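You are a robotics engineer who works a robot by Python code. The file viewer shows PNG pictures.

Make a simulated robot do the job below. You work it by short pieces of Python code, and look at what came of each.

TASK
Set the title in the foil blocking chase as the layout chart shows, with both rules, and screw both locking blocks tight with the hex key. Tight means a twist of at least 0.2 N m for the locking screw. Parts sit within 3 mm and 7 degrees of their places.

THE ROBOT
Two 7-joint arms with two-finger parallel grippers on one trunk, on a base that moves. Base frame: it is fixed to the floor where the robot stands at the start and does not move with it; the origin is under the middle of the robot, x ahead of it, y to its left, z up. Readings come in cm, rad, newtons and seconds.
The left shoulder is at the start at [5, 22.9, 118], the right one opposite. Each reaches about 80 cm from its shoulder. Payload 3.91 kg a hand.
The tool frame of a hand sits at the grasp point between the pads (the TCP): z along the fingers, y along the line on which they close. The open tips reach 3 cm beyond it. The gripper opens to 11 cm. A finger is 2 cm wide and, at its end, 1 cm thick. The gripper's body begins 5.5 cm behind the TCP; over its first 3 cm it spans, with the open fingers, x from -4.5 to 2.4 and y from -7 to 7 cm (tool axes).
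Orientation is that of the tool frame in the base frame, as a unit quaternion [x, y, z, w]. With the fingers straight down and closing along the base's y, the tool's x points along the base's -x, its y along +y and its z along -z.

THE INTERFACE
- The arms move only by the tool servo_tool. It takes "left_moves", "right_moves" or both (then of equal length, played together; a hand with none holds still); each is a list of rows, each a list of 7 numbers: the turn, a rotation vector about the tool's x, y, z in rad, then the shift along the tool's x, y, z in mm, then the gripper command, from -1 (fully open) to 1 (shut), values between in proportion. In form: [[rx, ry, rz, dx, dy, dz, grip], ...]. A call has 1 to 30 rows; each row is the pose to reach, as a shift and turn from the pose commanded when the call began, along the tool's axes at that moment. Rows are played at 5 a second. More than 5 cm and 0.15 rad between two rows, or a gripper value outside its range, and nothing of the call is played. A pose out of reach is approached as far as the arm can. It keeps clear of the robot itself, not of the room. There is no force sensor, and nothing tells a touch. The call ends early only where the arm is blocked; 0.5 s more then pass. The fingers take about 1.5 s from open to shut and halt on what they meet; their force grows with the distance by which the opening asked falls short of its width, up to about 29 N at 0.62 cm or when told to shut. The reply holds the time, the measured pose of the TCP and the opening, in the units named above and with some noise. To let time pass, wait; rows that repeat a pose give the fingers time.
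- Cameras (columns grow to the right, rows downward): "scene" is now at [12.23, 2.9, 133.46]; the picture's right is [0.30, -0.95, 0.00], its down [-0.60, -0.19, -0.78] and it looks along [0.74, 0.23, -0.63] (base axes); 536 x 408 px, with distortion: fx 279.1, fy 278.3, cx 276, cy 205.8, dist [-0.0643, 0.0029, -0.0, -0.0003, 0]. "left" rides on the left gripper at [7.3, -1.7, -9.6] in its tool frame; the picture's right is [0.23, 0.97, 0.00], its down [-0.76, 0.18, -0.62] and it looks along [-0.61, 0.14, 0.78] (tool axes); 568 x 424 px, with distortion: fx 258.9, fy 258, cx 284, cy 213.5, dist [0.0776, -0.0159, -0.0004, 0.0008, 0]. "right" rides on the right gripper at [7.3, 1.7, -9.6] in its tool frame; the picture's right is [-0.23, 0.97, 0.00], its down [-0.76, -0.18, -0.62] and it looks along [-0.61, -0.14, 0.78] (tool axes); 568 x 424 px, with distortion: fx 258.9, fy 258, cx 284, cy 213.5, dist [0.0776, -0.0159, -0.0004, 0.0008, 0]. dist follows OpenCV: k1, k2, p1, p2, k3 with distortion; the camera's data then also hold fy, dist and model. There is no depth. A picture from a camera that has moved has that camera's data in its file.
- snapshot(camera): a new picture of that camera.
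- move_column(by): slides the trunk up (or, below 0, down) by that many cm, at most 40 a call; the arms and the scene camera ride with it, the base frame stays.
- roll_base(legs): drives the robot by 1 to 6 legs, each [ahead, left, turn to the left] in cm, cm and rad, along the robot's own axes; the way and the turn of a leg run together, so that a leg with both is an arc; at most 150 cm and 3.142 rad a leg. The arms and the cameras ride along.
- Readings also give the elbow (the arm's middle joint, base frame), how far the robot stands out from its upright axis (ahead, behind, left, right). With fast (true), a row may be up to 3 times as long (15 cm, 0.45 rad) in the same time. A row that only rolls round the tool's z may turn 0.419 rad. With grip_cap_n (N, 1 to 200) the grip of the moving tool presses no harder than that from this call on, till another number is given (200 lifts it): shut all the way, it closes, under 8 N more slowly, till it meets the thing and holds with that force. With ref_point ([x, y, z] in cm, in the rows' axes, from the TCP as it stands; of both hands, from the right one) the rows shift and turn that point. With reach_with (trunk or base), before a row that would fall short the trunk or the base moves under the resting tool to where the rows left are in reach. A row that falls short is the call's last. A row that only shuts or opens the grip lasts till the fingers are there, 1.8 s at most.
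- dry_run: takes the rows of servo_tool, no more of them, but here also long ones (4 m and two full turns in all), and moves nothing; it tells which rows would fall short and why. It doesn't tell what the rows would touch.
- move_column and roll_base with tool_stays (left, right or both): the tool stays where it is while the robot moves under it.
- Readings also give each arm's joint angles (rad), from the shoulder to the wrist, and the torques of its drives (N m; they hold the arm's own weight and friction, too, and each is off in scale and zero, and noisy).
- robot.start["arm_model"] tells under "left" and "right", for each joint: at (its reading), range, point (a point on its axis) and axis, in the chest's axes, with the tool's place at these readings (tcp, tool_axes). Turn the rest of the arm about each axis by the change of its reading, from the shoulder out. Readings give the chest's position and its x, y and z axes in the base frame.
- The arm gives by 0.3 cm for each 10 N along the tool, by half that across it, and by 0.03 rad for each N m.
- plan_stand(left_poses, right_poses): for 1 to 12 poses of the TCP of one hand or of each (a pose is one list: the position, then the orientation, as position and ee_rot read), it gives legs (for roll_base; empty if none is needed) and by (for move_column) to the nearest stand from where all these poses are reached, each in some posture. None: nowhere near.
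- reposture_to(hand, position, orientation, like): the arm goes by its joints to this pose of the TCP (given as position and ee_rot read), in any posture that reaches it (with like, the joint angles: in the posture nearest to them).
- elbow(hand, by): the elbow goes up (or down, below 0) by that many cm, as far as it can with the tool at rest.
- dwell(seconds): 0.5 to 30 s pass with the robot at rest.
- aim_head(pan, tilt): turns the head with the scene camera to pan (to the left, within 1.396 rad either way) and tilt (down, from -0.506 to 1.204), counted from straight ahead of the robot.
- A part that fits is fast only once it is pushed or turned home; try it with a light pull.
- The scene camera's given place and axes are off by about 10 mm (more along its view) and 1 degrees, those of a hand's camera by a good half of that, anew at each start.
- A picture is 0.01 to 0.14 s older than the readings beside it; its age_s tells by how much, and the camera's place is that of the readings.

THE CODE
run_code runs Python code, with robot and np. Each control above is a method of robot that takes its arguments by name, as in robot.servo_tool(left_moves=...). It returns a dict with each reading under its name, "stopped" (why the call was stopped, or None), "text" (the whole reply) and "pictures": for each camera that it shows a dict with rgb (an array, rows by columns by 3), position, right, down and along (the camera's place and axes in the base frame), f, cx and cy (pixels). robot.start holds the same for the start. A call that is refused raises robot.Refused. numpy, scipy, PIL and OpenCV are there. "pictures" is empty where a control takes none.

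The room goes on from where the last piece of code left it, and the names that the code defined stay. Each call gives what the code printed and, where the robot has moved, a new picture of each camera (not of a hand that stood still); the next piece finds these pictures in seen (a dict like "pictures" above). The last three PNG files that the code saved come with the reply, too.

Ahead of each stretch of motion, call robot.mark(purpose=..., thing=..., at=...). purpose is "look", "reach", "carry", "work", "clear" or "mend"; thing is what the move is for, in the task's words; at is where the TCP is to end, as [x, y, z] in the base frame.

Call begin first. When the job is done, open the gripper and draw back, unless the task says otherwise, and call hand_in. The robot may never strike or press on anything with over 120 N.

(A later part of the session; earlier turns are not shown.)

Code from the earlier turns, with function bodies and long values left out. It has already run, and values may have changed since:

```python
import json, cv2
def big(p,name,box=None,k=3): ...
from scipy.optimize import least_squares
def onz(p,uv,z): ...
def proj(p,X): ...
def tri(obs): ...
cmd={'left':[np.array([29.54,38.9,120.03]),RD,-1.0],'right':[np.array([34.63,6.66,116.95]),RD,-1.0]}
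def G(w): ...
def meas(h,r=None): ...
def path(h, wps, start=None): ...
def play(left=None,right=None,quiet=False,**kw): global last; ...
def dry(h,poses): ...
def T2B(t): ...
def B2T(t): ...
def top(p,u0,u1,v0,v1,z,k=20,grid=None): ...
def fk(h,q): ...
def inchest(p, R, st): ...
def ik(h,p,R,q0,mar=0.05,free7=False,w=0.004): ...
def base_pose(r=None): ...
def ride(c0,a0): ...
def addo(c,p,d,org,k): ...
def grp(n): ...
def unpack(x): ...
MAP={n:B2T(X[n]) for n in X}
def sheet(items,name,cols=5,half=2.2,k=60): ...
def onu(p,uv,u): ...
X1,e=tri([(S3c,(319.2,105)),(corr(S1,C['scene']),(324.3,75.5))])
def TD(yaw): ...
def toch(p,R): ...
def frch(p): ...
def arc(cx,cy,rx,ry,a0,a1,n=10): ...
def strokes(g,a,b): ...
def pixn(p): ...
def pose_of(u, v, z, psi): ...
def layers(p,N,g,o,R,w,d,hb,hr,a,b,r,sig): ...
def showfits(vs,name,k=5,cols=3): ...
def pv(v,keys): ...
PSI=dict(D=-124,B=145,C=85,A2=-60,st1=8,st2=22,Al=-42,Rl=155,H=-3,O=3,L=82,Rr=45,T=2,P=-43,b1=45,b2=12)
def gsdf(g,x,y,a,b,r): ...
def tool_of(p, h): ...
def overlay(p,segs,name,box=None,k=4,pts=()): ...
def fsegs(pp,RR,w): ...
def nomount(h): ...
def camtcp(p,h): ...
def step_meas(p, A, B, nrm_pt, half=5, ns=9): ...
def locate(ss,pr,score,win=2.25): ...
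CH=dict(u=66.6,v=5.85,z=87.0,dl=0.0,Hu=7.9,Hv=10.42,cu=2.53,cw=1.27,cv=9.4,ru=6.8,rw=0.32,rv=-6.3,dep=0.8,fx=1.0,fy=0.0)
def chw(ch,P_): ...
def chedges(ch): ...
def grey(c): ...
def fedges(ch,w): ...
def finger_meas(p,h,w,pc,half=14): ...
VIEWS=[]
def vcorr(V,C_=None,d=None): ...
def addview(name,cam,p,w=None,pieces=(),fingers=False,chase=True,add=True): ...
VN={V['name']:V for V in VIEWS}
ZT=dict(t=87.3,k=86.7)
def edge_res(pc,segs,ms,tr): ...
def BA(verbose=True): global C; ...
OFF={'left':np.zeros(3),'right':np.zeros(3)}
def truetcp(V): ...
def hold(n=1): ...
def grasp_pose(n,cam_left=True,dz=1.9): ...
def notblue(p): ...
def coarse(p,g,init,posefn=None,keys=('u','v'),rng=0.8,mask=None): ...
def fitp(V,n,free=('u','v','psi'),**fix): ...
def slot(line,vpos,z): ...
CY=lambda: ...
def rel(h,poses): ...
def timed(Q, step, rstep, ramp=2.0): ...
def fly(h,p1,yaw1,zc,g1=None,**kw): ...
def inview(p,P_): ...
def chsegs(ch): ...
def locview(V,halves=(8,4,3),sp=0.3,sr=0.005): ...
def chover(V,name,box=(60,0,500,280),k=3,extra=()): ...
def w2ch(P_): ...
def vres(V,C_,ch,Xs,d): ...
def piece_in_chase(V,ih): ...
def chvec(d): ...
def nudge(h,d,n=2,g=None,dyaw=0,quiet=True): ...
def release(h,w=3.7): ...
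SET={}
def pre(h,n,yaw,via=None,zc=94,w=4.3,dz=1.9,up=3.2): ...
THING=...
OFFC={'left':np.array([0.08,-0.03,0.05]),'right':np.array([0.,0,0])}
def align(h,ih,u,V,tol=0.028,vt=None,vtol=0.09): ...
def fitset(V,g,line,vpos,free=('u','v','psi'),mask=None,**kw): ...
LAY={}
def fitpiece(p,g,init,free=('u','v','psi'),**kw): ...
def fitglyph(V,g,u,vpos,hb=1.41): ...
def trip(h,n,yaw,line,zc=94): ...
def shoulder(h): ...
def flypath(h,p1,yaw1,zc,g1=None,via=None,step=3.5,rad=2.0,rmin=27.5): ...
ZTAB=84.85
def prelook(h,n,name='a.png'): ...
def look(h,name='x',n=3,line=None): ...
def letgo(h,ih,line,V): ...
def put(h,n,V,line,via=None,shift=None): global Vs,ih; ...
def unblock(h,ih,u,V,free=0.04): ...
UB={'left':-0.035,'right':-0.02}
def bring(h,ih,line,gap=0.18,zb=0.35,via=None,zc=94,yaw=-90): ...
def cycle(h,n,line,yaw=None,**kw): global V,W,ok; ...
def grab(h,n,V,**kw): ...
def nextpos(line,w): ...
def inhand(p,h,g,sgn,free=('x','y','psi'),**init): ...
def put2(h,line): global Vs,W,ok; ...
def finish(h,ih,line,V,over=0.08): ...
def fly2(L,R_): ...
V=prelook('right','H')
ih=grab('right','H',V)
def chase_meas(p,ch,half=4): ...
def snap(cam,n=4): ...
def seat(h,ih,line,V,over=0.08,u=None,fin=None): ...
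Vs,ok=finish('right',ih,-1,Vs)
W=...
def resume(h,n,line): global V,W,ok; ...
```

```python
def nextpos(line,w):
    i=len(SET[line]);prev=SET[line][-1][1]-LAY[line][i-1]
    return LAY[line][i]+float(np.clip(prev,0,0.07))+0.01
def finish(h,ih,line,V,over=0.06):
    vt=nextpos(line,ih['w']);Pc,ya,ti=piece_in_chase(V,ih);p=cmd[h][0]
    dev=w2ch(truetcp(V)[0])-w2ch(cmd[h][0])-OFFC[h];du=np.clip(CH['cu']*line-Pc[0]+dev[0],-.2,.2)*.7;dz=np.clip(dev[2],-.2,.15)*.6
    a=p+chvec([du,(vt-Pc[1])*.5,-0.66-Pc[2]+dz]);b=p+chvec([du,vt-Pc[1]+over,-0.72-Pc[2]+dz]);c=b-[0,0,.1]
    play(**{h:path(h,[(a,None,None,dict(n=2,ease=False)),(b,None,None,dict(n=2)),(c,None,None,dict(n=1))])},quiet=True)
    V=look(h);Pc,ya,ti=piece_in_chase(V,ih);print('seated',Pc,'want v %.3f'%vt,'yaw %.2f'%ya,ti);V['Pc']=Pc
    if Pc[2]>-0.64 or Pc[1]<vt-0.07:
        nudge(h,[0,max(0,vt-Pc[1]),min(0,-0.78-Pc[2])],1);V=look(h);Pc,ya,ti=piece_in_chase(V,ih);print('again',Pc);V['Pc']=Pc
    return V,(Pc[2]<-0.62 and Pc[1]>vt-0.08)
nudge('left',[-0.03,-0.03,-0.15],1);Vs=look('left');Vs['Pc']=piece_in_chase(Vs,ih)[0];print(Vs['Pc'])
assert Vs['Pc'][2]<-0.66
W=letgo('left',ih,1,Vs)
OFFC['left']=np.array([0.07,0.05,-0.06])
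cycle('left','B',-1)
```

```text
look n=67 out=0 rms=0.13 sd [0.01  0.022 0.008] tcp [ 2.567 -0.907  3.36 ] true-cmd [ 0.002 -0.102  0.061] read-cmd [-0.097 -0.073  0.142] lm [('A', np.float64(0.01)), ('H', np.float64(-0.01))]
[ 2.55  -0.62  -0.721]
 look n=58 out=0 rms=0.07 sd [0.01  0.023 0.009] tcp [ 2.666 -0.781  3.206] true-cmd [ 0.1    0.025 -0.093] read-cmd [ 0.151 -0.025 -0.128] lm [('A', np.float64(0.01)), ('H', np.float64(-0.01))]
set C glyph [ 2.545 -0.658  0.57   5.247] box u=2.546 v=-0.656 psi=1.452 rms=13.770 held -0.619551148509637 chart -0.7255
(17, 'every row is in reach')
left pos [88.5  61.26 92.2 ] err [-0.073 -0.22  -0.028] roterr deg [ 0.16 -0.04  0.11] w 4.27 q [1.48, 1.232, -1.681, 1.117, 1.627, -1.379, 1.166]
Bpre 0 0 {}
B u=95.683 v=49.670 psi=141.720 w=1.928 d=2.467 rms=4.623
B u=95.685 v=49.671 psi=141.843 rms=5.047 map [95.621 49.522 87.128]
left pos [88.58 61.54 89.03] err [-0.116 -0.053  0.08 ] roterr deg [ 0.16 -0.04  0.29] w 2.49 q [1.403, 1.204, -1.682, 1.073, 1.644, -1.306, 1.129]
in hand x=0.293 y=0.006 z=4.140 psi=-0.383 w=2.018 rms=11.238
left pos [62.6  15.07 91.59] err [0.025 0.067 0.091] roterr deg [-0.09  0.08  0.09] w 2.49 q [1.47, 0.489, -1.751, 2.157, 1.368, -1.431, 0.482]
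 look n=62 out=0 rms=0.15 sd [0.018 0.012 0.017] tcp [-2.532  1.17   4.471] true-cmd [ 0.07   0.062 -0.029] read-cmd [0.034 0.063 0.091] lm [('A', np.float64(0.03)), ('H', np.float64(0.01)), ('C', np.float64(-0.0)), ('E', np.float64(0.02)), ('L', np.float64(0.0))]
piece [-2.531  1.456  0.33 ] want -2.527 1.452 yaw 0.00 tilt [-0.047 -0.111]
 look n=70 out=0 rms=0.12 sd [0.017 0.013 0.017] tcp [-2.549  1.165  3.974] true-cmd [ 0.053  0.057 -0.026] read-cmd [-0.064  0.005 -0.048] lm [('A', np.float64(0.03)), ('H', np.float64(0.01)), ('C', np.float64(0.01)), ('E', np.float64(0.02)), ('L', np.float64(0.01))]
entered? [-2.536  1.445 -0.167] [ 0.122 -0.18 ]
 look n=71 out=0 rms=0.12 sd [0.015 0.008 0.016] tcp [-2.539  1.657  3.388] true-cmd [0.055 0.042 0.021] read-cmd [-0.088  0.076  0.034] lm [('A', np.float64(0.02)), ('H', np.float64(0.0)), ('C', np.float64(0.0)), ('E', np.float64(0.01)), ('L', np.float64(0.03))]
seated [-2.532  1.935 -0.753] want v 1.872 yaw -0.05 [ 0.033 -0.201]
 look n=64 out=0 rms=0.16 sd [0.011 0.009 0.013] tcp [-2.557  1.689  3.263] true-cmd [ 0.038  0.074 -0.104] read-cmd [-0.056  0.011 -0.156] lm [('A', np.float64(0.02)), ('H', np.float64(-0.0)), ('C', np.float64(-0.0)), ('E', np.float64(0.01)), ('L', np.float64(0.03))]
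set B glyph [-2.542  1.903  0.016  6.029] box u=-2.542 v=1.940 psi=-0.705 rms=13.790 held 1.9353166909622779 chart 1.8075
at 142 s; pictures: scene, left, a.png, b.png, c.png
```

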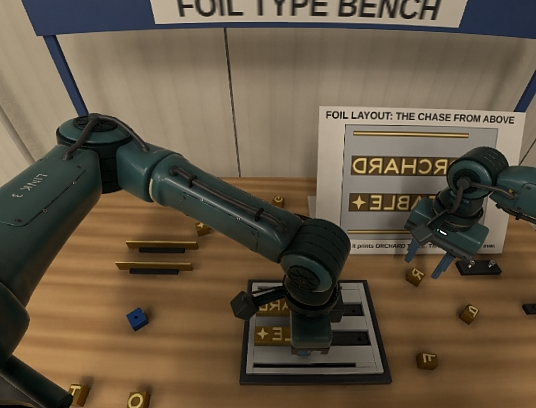

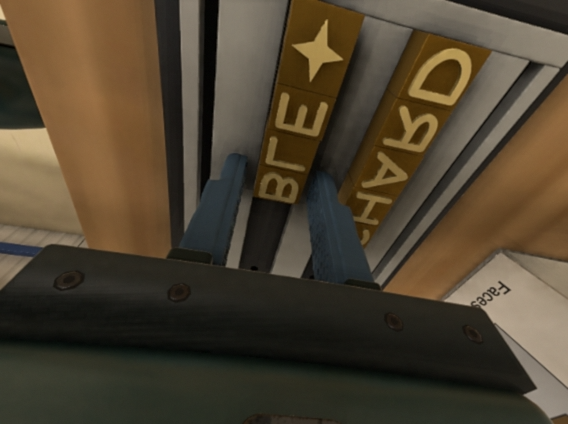

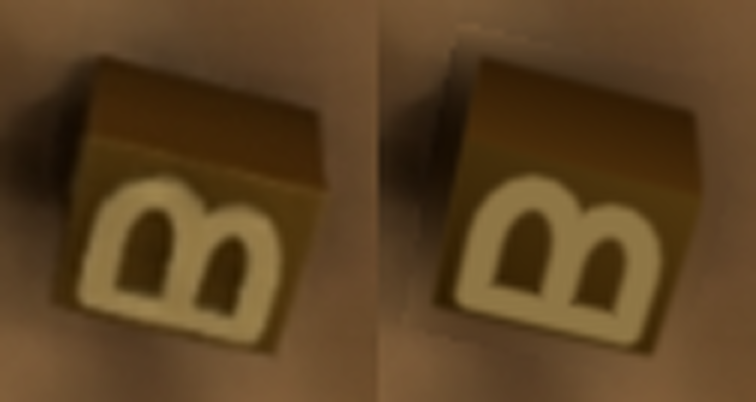

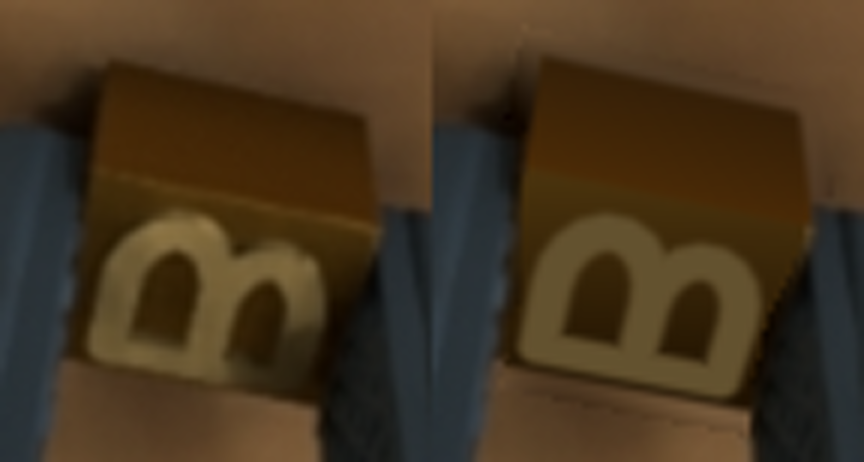

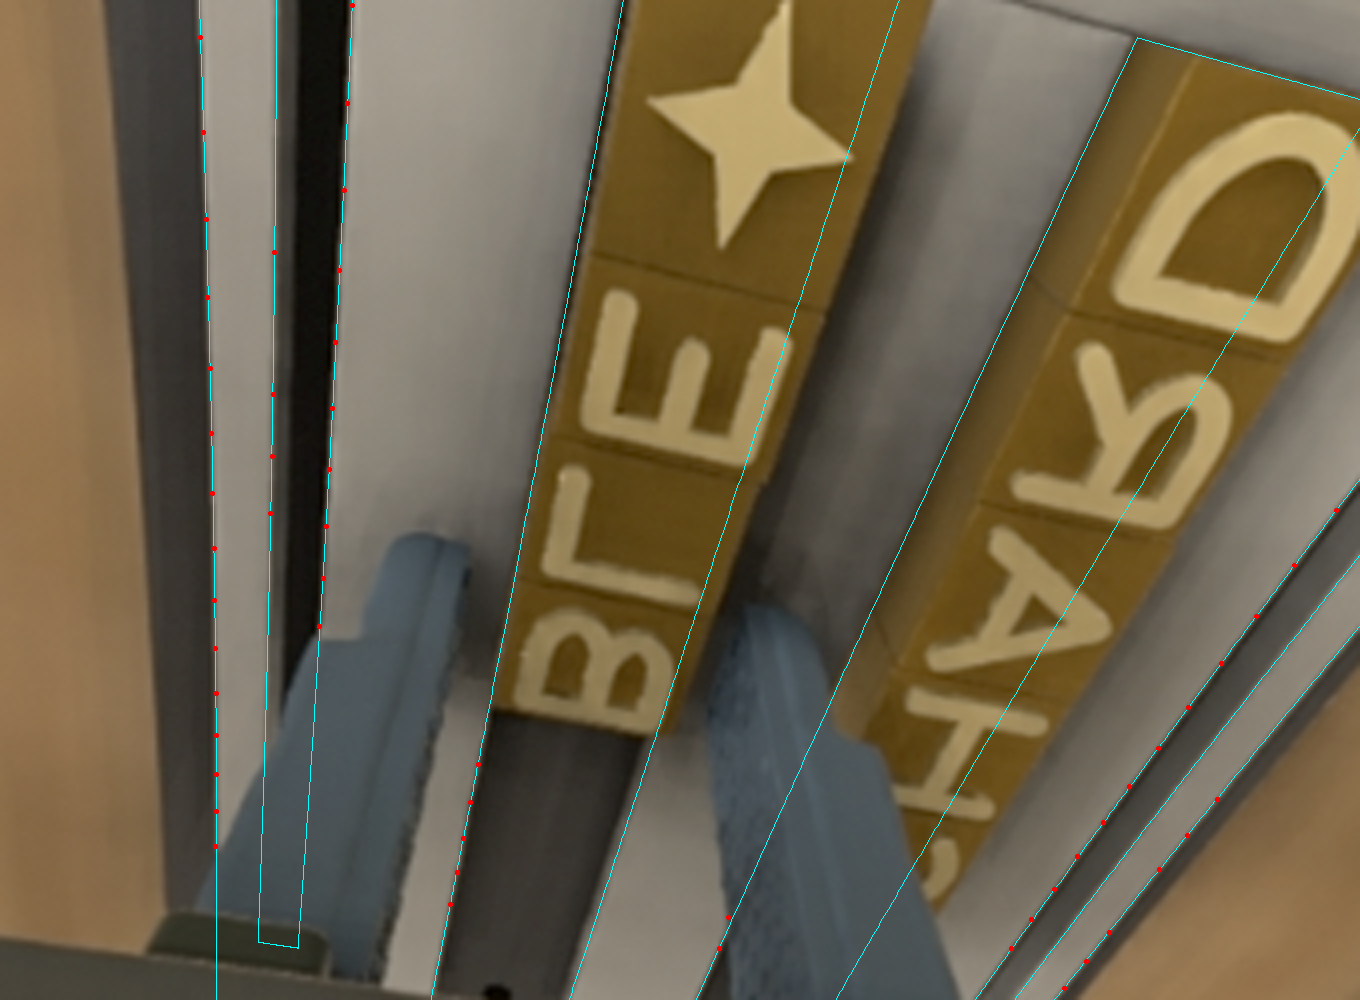

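```python
print(trip('left','A2',PSI['A2']-90,-1))
VL=pre('left','A2',PSI['A2']-90)
OFFC['right']=np.array([0.38,-0.08,0.05])
resume('right','Rr',1)
```

```text
(12, 'every row is in reach')
left pos [93.16 35.91 92.18] err [-0.054 -0.075 -0.02 ] roterr deg [-0.1   0.13  0.15] w 4.26 q [1.489, 0.773, -1.656, 1.171, 1.574, -1.419, 0.342]
A2pre 0 0 {}
A2 u=97.078 v=23.888 psi=65.148 w=2.223 d=2.534 rms=5.646
A2 u=97.078 v=23.886 psi=65.217 rms=5.961 map [97.1  23.85 87.1 ]
Rrpre 0 0 {}
Rr u=76.142 v=-15.963 psi=46.280 w=2.033 d=2.484 rms=6.838
Rr u=76.145 v=-15.964 psi=46.178 rms=7.091 map [ 76.244 -15.831  87.128]
right pos [77.61 -6.   88.98] err [0.183 0.004 0.03 ] roterr deg [0.18 0.18 0.05] w 2.47 q [1.463, 0.452, -1.724, 1.435, -1.637, 1.36, -1.74]
in hand x=0.190 y=-0.027 z=4.115 psi=0.764 w=2.120 rms=11.232
right pos [68.03 11.03 91.39] err [ 0.187 -0.193  0.026] roterr deg [0.24 0.1  0.09] w 2.46 q [1.484, 0.175, -1.71, 1.728, -1.676, 1.429, -0.367]
 look n=102 out=0 rms=0.15 sd [0.011 0.016 0.009] tcp [ 2.411 -3.506  4.533] true-cmd [ 0.279 -0.184  0.168] read-cmd [ 0.16  -0.216  0.026] lm [('H', np.float64(-0.01)), ('C', np.float64(0.01))]
piece [ 2.388 -3.301  0.419] want 2.507 -3.212 yaw 0.05 tilt [-0.256  0.209]
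 look n=94 out=0 rms=0.18 sd [0.01  0.016 0.01 ] tcp [ 2.542 -3.496  3.931] true-cmd [ 0.29  -0.173  0.155] read-cmd [ 0.182 -0.063  0.275] lm [('H', np.float64(-0.01)), ('C', np.float64(0.01))]
entered? [ 2.521 -3.291 -0.183] [-0.207  0.201]
 look n=85 out=0 rms=0.19 sd [0.01  0.022 0.01 ] tcp [ 2.55  -2.913  3.369] true-cmd [ 0.372 -0.169  0.167] read-cmd [ 0.265 -0.179  0.219] lm [('H', np.float64(-0.01)), ('C', np.float64(0.01))]
seated [ 2.535 -2.712 -0.746] want v -2.792 yaw 0.06 [-0.135  0.148]
 look n=86 out=0 rms=0.19 sd [0.01  0.022 0.01 ] tcp [ 2.485 -2.858  3.354] true-cmd [ 0.307 -0.115  0.152] read-cmd [ 0.18  -0.057  0.189] lm [('H', np.float64(-0.01)), ('C', np.float64(0.01))]
set R glyph [ 2.519 -2.78  -0.333  6.089] box u=2.523 v=-2.774 psi=-0.627 rms=12.252 held -2.7124767880326726 chart -2.87
at 152 s; pictures: scene, right, left, a.png, b.png, c.png
```

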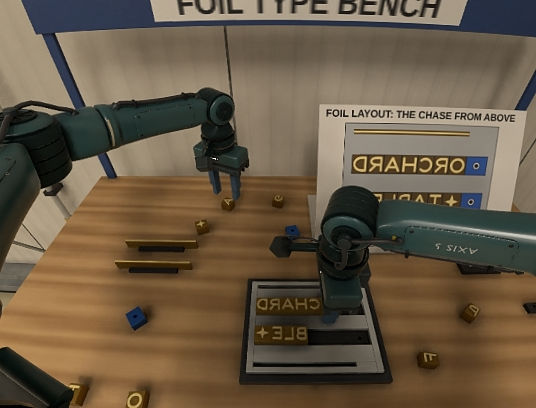

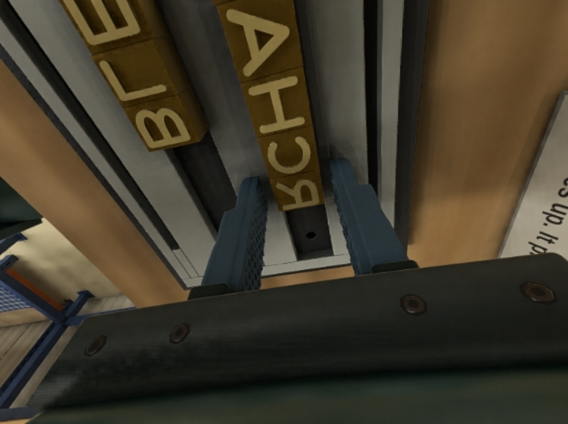

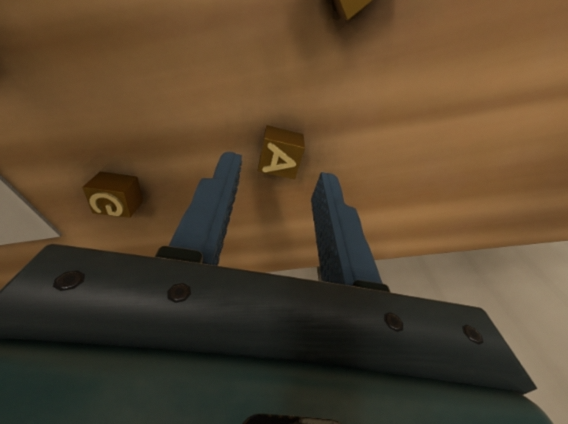

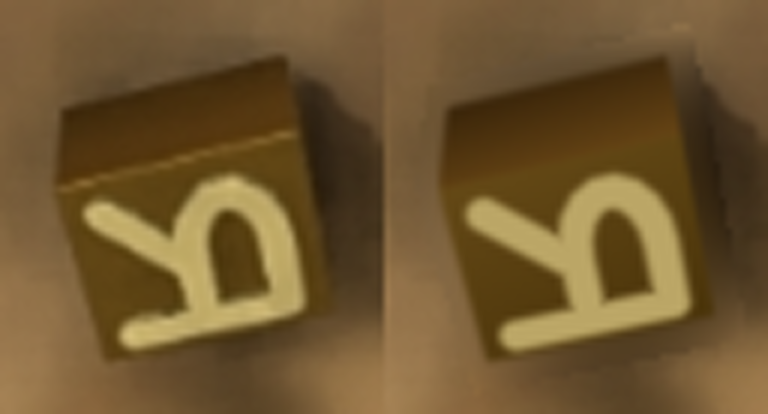

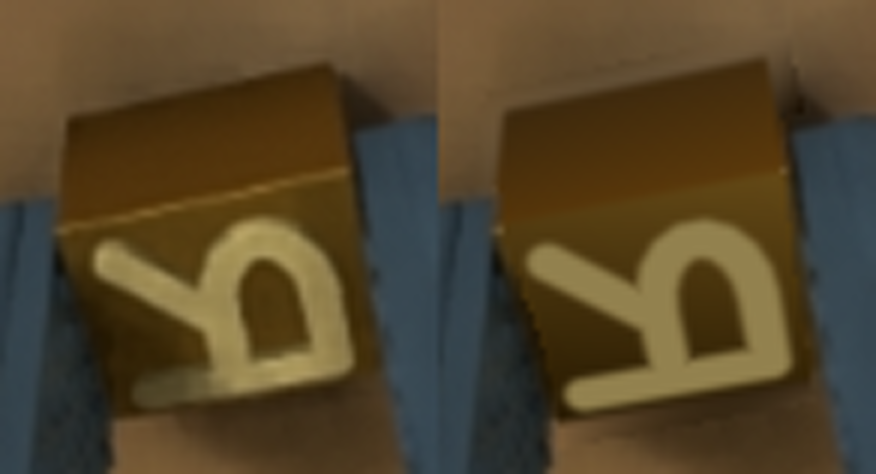

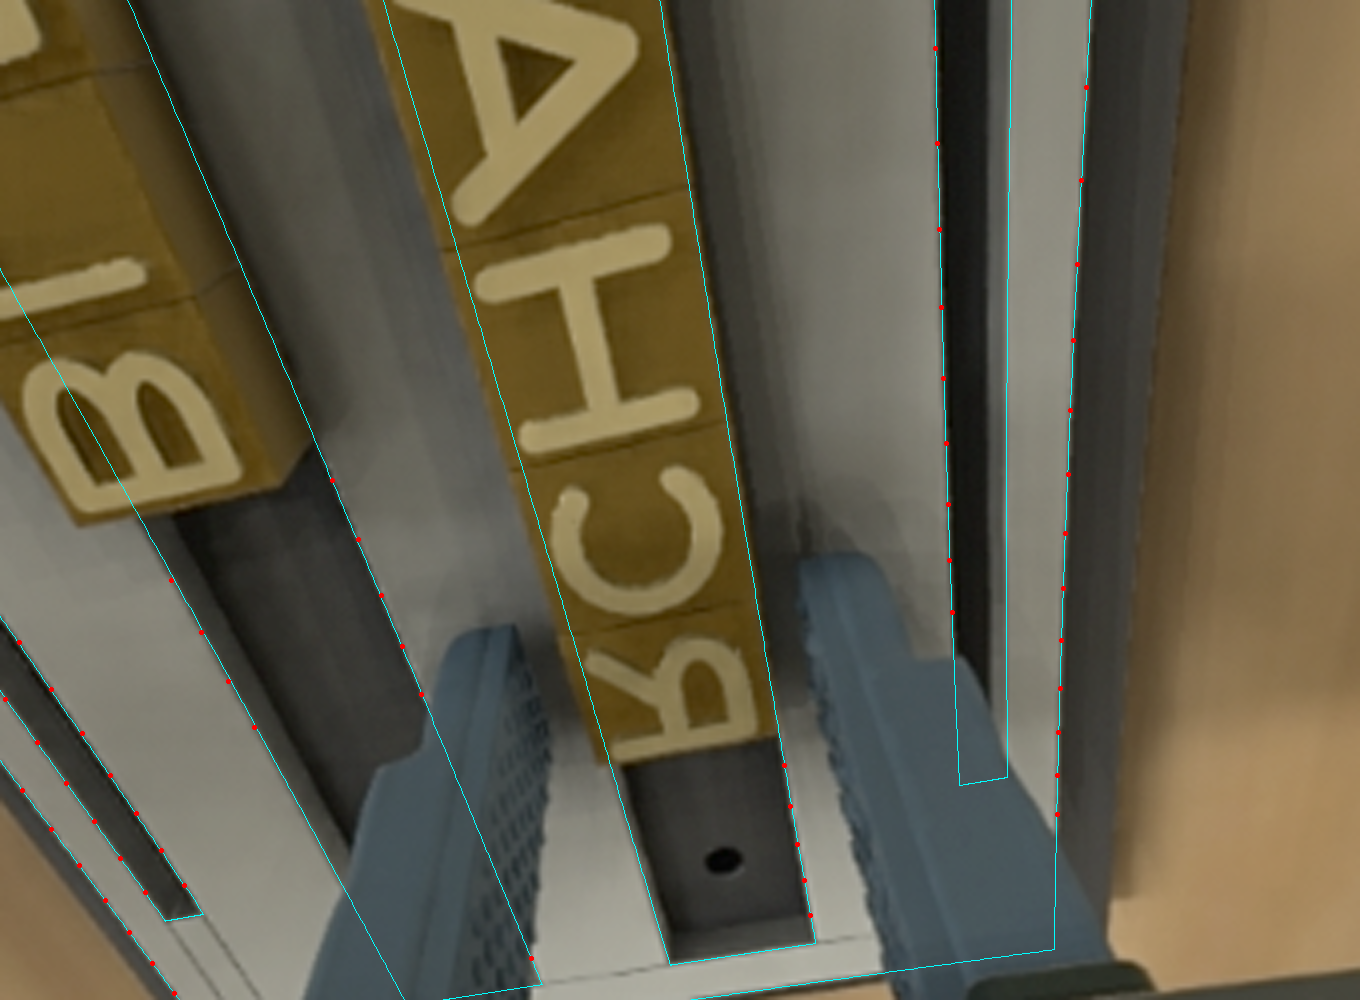

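```python
HOLE=[w2ch(onz(vcorr(W),(np.array([723,860])+.5)/4-.5+(130,20),CH['z']-0.78))];print('hole',HOLE)
tp=T2B([76.5,-29.5,95]);t=dry('right',flypath('right',tp,0,95,G(2.6)));print(t);assert 'every' in t
robot.mark(purpose='clear',thing='type R',at=tp.tolist())
fly('right',tp-OFF['right'],0,95,G(2.6))
RS=addview('RS','right',snap('right',6),2.6,['P'],add=False,chase=False)
resume('left','A2',-1)
big(RS['p'],'a.png',(100,0,400,260),4)
```

```text
hole [array([ 2.501, -7.813, -0.78 ])]
every row is in reach
right pos [ 79.48 -19.5   95.22] err [ 0.152 -0.06   0.27 ] roterr deg [ 0.11  0.01 -0.08] w 2.59 q [1.55, 0.651, -1.658, 1.293, -1.557, 1.468, -2.861]
RS 0 0 {'P': (np.float64(-138.4), 2.6)}
A2pre 0 0 {}
A2 u=97.078 v=23.889 psi=65.030 w=2.229 d=2.542 rms=5.879
A2 u=97.078 v=23.888 psi=65.086 rms=6.219 map [97.1  23.85 87.1 ]
left pos [93.29 36.02 89.04] err [0.098 0.009 0.09 ] roterr deg [-0.1   0.13  0.37] w 2.46 q [1.454, 0.75, -1.703, 1.133, 1.585, -1.342, 0.314]
in hand x=0.204 y=-0.034 z=4.145 psi=-0.063 w=2.434 rms=7.598
left pos [62.69 12.86 91.47] err [-0.156 -0.066 -0.034] roterr deg [ 0.09 -0.08  0.17] w 2.46 q [1.478, 0.412, -1.752, 2.091, 1.386, -1.426, 0.496]
 look n=71 out=0 rms=0.10 sd [0.017 0.016 0.018] tcp [-2.648 -1.032  4.512] true-cmd [-0.046 -0.046  0.007] read-cmd [-0.163 -0.045 -0.034] lm [('H', np.float64(-0.01)), ('C', np.float64(0.01)), ('R', np.float64(-0.01)), ('L', np.float64(0.01)), ('B', np.float64(-0.0))]
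piece [-2.637 -0.826  0.367] want -2.527 -0.732 yaw 0.22 tilt [0.089 0.029]
 look n=61 out=0 rms=0.10 sd [0.016 0.016 0.016] tcp [-2.494 -1.004  3.902] true-cmd [-0.002 -0.018 -0.066] read-cmd [-0.093 -0.049 -0.006] lm [('H', np.float64(-0.01)), ('C', np.float64(0.01)), ('R', np.float64(-0.02)), ('L', np.float64(0.02)), ('B', np.float64(-0.0))]
entered? [-2.486 -0.795 -0.243] [0.044 0.07 ]
 look n=65 out=0 rms=0.11 sd [0.015 0.016 0.016] tcp [-2.541 -0.424  3.423] true-cmd [ 0.016 -0.001  0.036] read-cmd [ 0.002 -0.     0.044] lm [('H', np.float64(-0.0)), ('C', np.float64(-0.0)), ('R', np.float64(-0.02)), ('L', np.float64(0.02)), ('B', np.float64(0.0))]
seated [-2.53  -0.22  -0.722] want v -0.312 yaw 0.18 [ 0.093 -0.007]
 look n=61 out=0 rms=0.10 sd [0.01  0.017 0.012] tcp [-2.548 -0.36   3.29 ] true-cmd [ 0.009  0.063 -0.097] read-cmd [-0.082  0.051 -0.096] lm [('H', np.float64(-0.0)), ('C', np.float64(-0.0)), ('R', np.float64(-0.03)), ('L', np.float64(0.03)), ('B', np.float64(0.0))]
set A glyph [-2.578 -0.284  0.266  4.921] box u=-2.593 v=-0.227 psi=2.336 rms=14.233 held -0.22038584070430325 chart -0.392
at 165 s; pictures: scene, right, left, b.png, c.png, a.png
```

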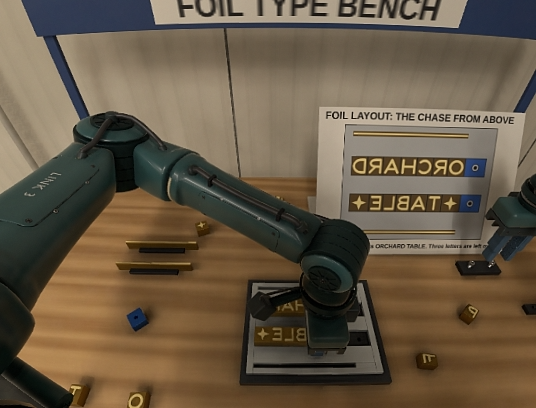

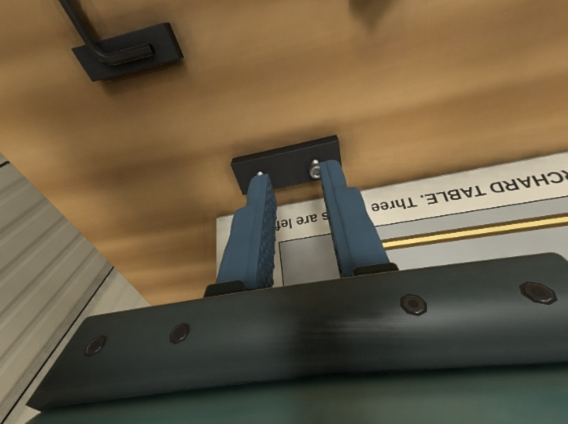

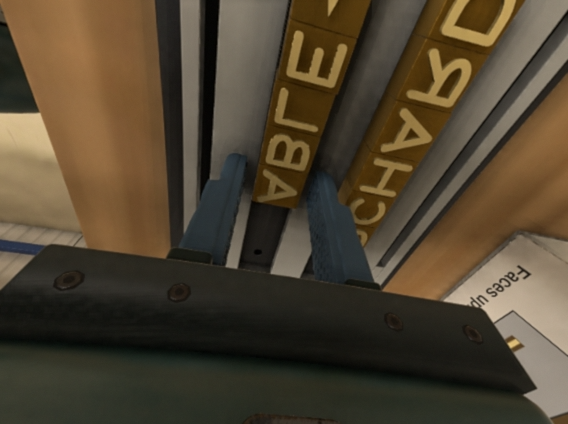

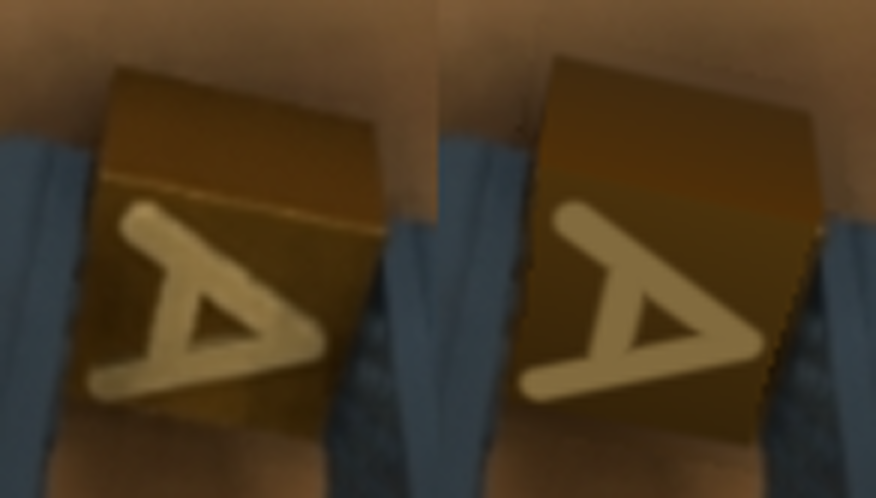

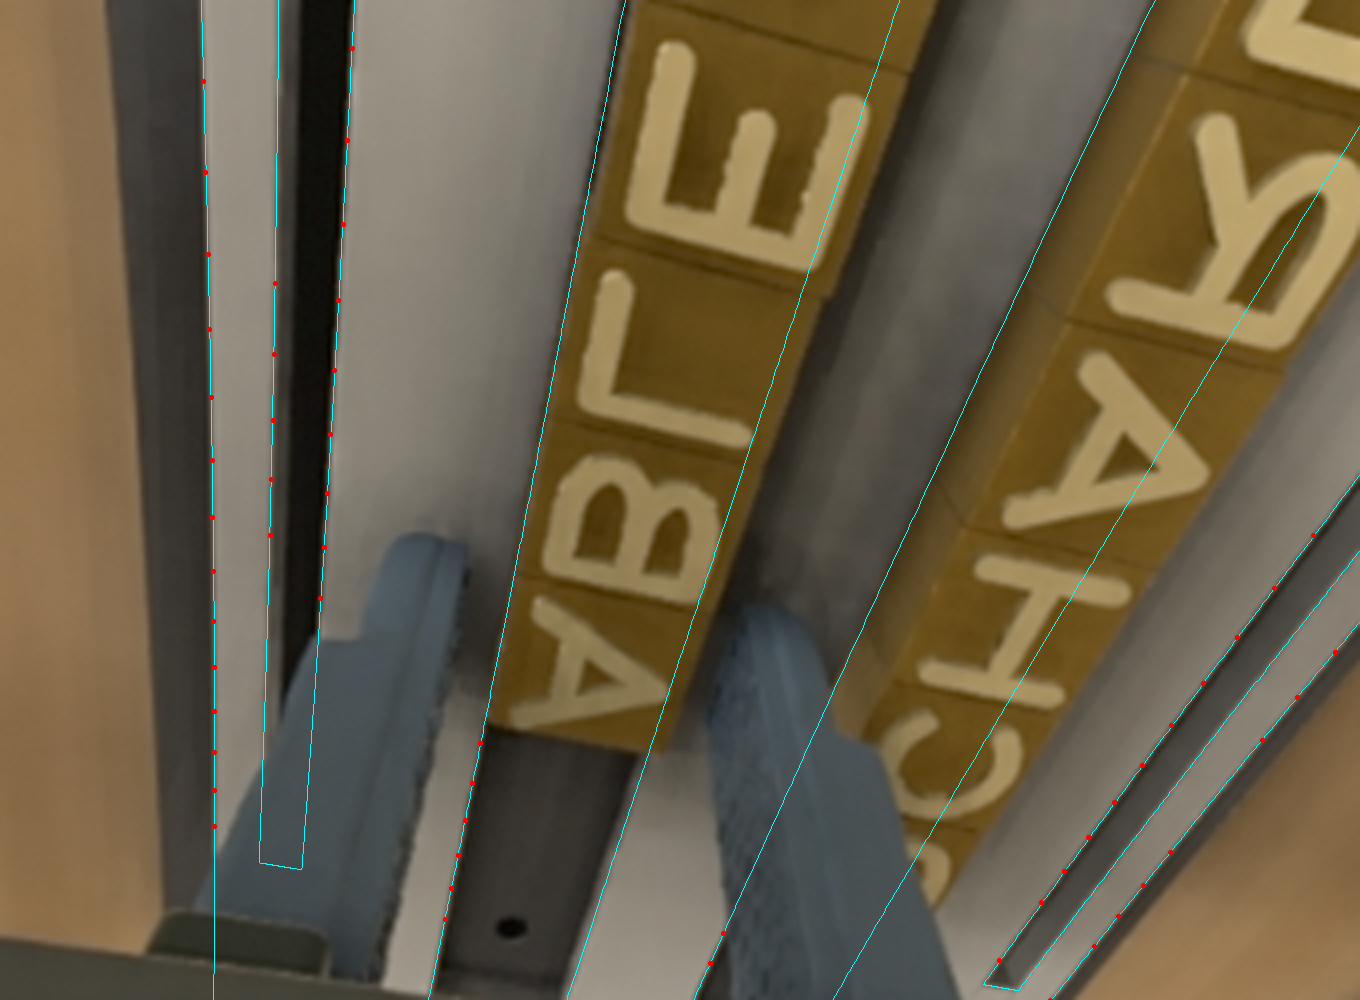

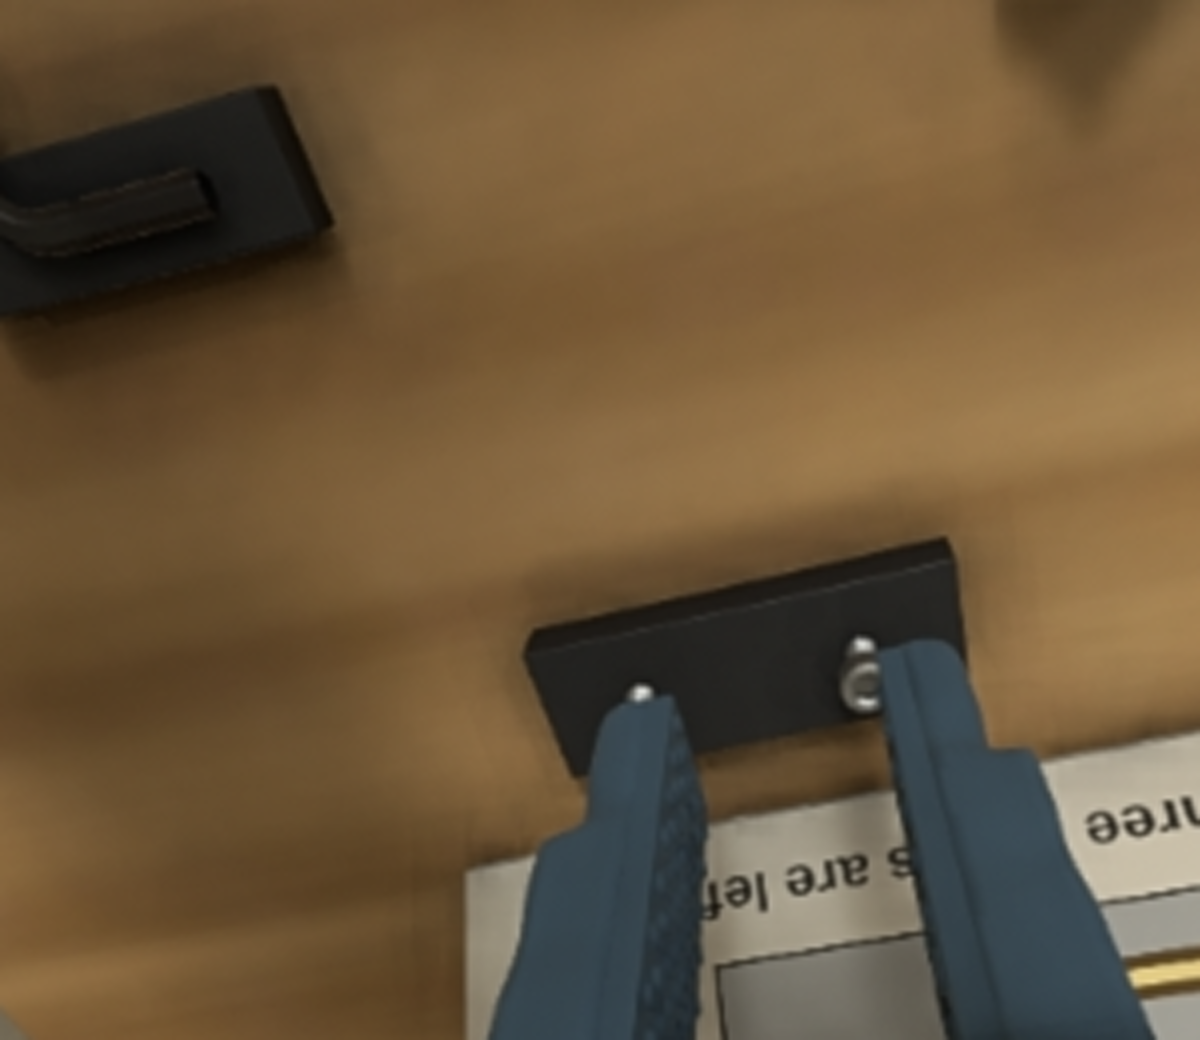

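```python
HOLE.append(w2ch(onz(vcorr(W),(np.array([511,928])+.5)/4-.5+(130,20),CH['z']-0.78)));print(HOLE)
def px(uv,org,k): return (np.array(uv)+.5)/k-.5+org
L3c=vcorr(VN['L3']);L4c=vcorr(VN['L4']);L5c=vcorr(VN['L5']);S3c=vcorr(VN['S3'])
for n,a,b in(('near',(387,556),(879,489)),('far',(430,721),(881,666))):
    A_,B_=[B2T(onz(L3c,px(x,(150,0),5),ZT['t'])) for x in(a,b)];print(n,A_,B_,np.linalg.norm(A_-B_),np.degrees(np.arctan2(-(B_-A_)[0],(B_-A_)[1])))
X1,e=tri([(L4c,px((360,135),(130,0),4)),(L5c,(179.5,63)),(L3c,px((792,617),(150,0),5))]);print('stand corner',B2T(X1),e)
top(L5c,81,88,26,47,ZT['t'],60,1).save('a.png');top(L4c,76,88,26,47,ZT['t'],60,1).save('b.png')
big(VN['L5']['p'],'c.png',(0,40,280,210),5)
```

```text
[array([ 2.501, -7.813, -0.78 ]), array([-2.517, -7.838, -0.78 ])]
Traceback (most recent call last):
  File "code67", line 4, in <module>
    L3c=vcorr(VN['L3']);L4c=vcorr(VN['L4']);L5c=vcorr(VN['L5']);S3c=vcorr(VN['S3'])
                                                      ~~^^^^^^
KeyError: 'L5'
at 165 s; pictures: none, as the robot has not moved
```

```python
VN={V_['name']:V_ for V_ in VIEWS}
L3c=vcorr(VN['L3']);L4c=vcorr(VN['L4']);L5c=vcorr(VN['L5']);S3c=vcorr(VN['S3'])
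for n,a,b in(('near',(387,556),(879,489)),('far',(430,721),(881,666))):
    A_,B_=[B2T(onz(L3c,px(x,(150,0),5),ZT['t'])) for x in(a,b)];print(n,A_,B_,np.linalg.norm(A_-B_),np.degrees(np.arctan2(-(B_-A_)[0],(B_-A_)[1])))
X1,e=tri([(L4c,px((360,135),(130,0),4)),(L5c,(179.5,63)),(L3c,px((792,617),(150,0),5))]);print('stand corner',B2T(X1),e)
top(L5c,81,88,26,47,ZT['t'],60,1).save('a.png');top(L4c,76,88,26,47,ZT['t'],60,1).save('b.png')
big(VN['L5']['p'],'c.png',(0,40,280,210),5)
```

```text
near [78.481 29.093 87.128] [78.407 44.598 87.128] 15.504899443102971 0.2735204224593746
far [83.994 29.08  87.128] [83.957 44.574 87.128] 15.493707282020095 0.13677927487330432
stand corner [82.754 41.797 84.947] [array([0.7, 0.1]), array([-0.9, -0.2]), array([-0.1,  0. ])]
at 165 s; pictures: a.png, b.png, c.png
```

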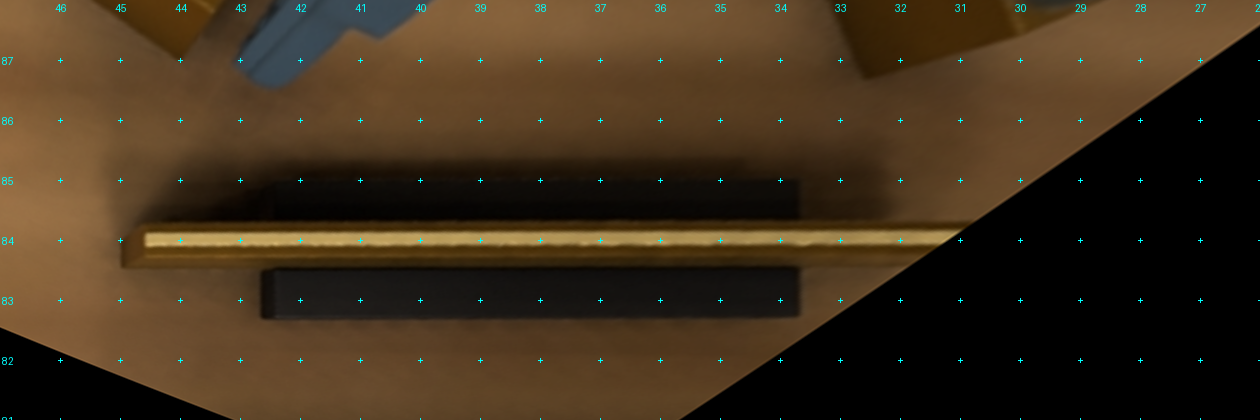

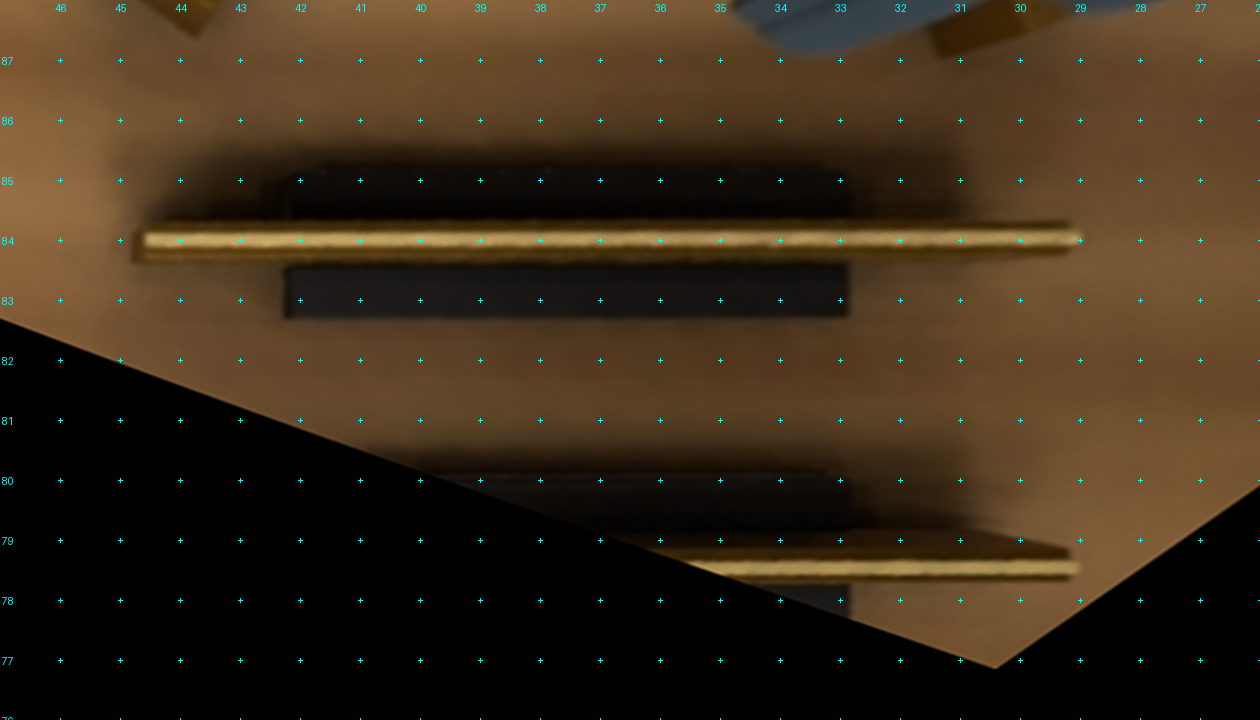

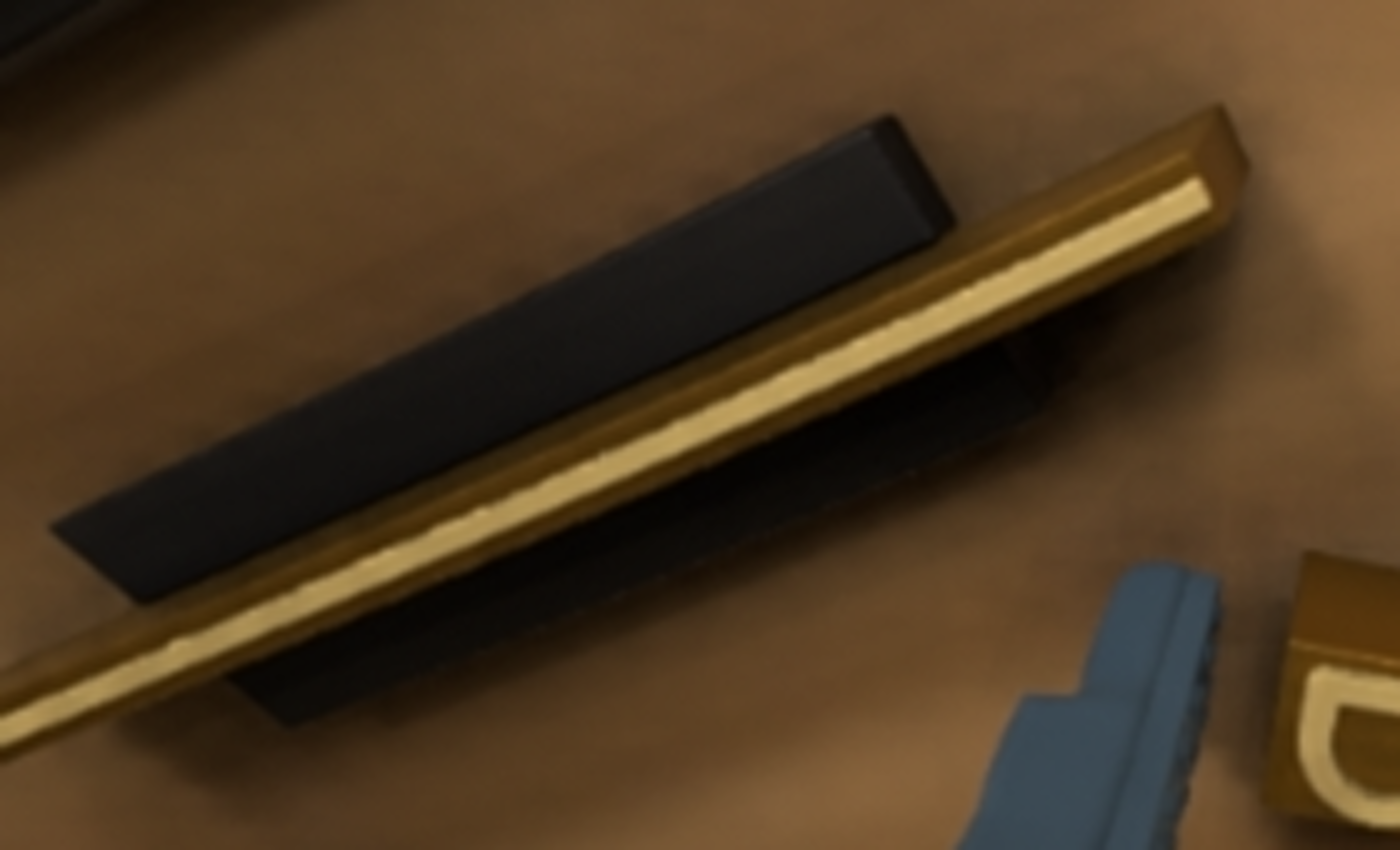

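```python
def stripe(pc,tr,xs,xend,half=0.7):
    # tr(x,y)->world on the stripe plane; returns line y=a+b*x and the end x near xend
    G_=pc['rgb'][...,1].astype(np.float32);ys=np.arange(-half,half,.01);pts=[]
    def samp(X_,Y_):
        uv=proj(pc,tr(X_.ravel(),Y_.ravel())).astype(np.float32);return cv2.remap(G_,uv[:,0].reshape(X_.shape),uv[:,1].reshape(X_.shape),cv2.INTER_CUBIC,borderValue=0)
    for x in xs:
        X_,Y_=np.meshgrid(x+np.linspace(-.2,.2,5),ys,indexing='ij');pr=samp(X_,Y_).mean(0)
        k=np.r_[-np.ones(13),np.ones(26),-np.ones(13)];sc=np.convolve(pr,k,'valid');j=sc.argmax()+26
        seg_=pr[max(j-24,0):j+24];w=np.maximum(seg_-(seg_.max()+seg_.min())/2,0)
        if seg_.max()-seg_.min()>25: pts.append((x,(ys[max(j-24,0):j+24]*w).sum()/w.sum()))
    pts=np.array(pts);so=least_squares(lambda c:c[0]+c[1]*pts[:,0]-pts[:,1],[np.median(pts[:,1]),0],loss='cauchy',f_scale=.02);a,b=so.x
    xx=np.arange(xend-.9,xend+.7,.01);X_,Y_=np.meshgrid(xx,np.linspace(-.06,.06,5),indexing='ij');pr=samp(X_,Y_+a+b*X_).mean(1)
    g=np.convolve(np.gradient(pr),np.hanning(9),'same');j=5+g[5:-5].argmin()
    return a,b,xx[j],np.abs(so.fun).max(),len(pts)
RULE={'near':78.48,'far':84.0};THING['rule']='rule'
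def rule_pre(which):
    global V
    gp=T2B([RULE[which],38.1,ZTAB+4.25]);robot.mark(purpose='reach',thing='rule',at=gp.tolist())
    fly('left',gp+[0,0,3.0]-OFF['left'],-90,94,G(2.4))
    V=addview('rp','left',snap('left',4),2.4,add=False,chase=False);V['d'][2]=0.5*(cmd['left'][0][2]+meas('left')[0][2])-V['c'][2]
    u0=RULE[which];r=stripe(vcorr(V),lambda x,y:T2B(np.c_[u0+y,x,np.full_like(x,ZTAB+2.31)]),np.arange(31,44,1.),44.58);print(r)
    V['rule']=(u0+r[0]+r[1]*38.1,r[2],np.degrees(-r[1]));print(V['rule'],B2T(truetcp(V)[0]));big(V['p'],'a.png',(170,0,400,280),4)
P_=flypath('left',T2B([78.48,38.1,92]),-90,94)
print(dry('left',P_[1::2]+[P_[-1],(T2B([78.48,38.1,89]),TD(-90),0),(T2B([78.48,38.1,95]),TD(-90),0),(T2B([70,18,95]),TD(-90),0),(slot(-6.74/CH['cu'],2.3,8),TD(-90),0),(slot(-6.74/CH['cu'],2.8,3.4),TD(-90),0)]))
rule_pre('near')
```

```text
every row is in reach
left pos [72.95 47.91 92.12] err [0.047 0.147 0.02 ] roterr deg [ 0.07  0.25 -0.33] w 2.41 q [1.529, 1.532, -1.766, 2.07, 1.454, -1.367, -0.668]
rp 0 0 {}
(np.float64(-0.05094426826073538), np.float64(-0.0009589153531365551), np.float64(44.509999999999835), np.float64(0.007669302773410075), 13)
(np.float64(78.39252105678476), np.float64(44.509999999999835), np.float64(0.054941802645021534)) [78.33  38.148 92.11 ]
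at 168 s; pictures: scene, left, a.png
```

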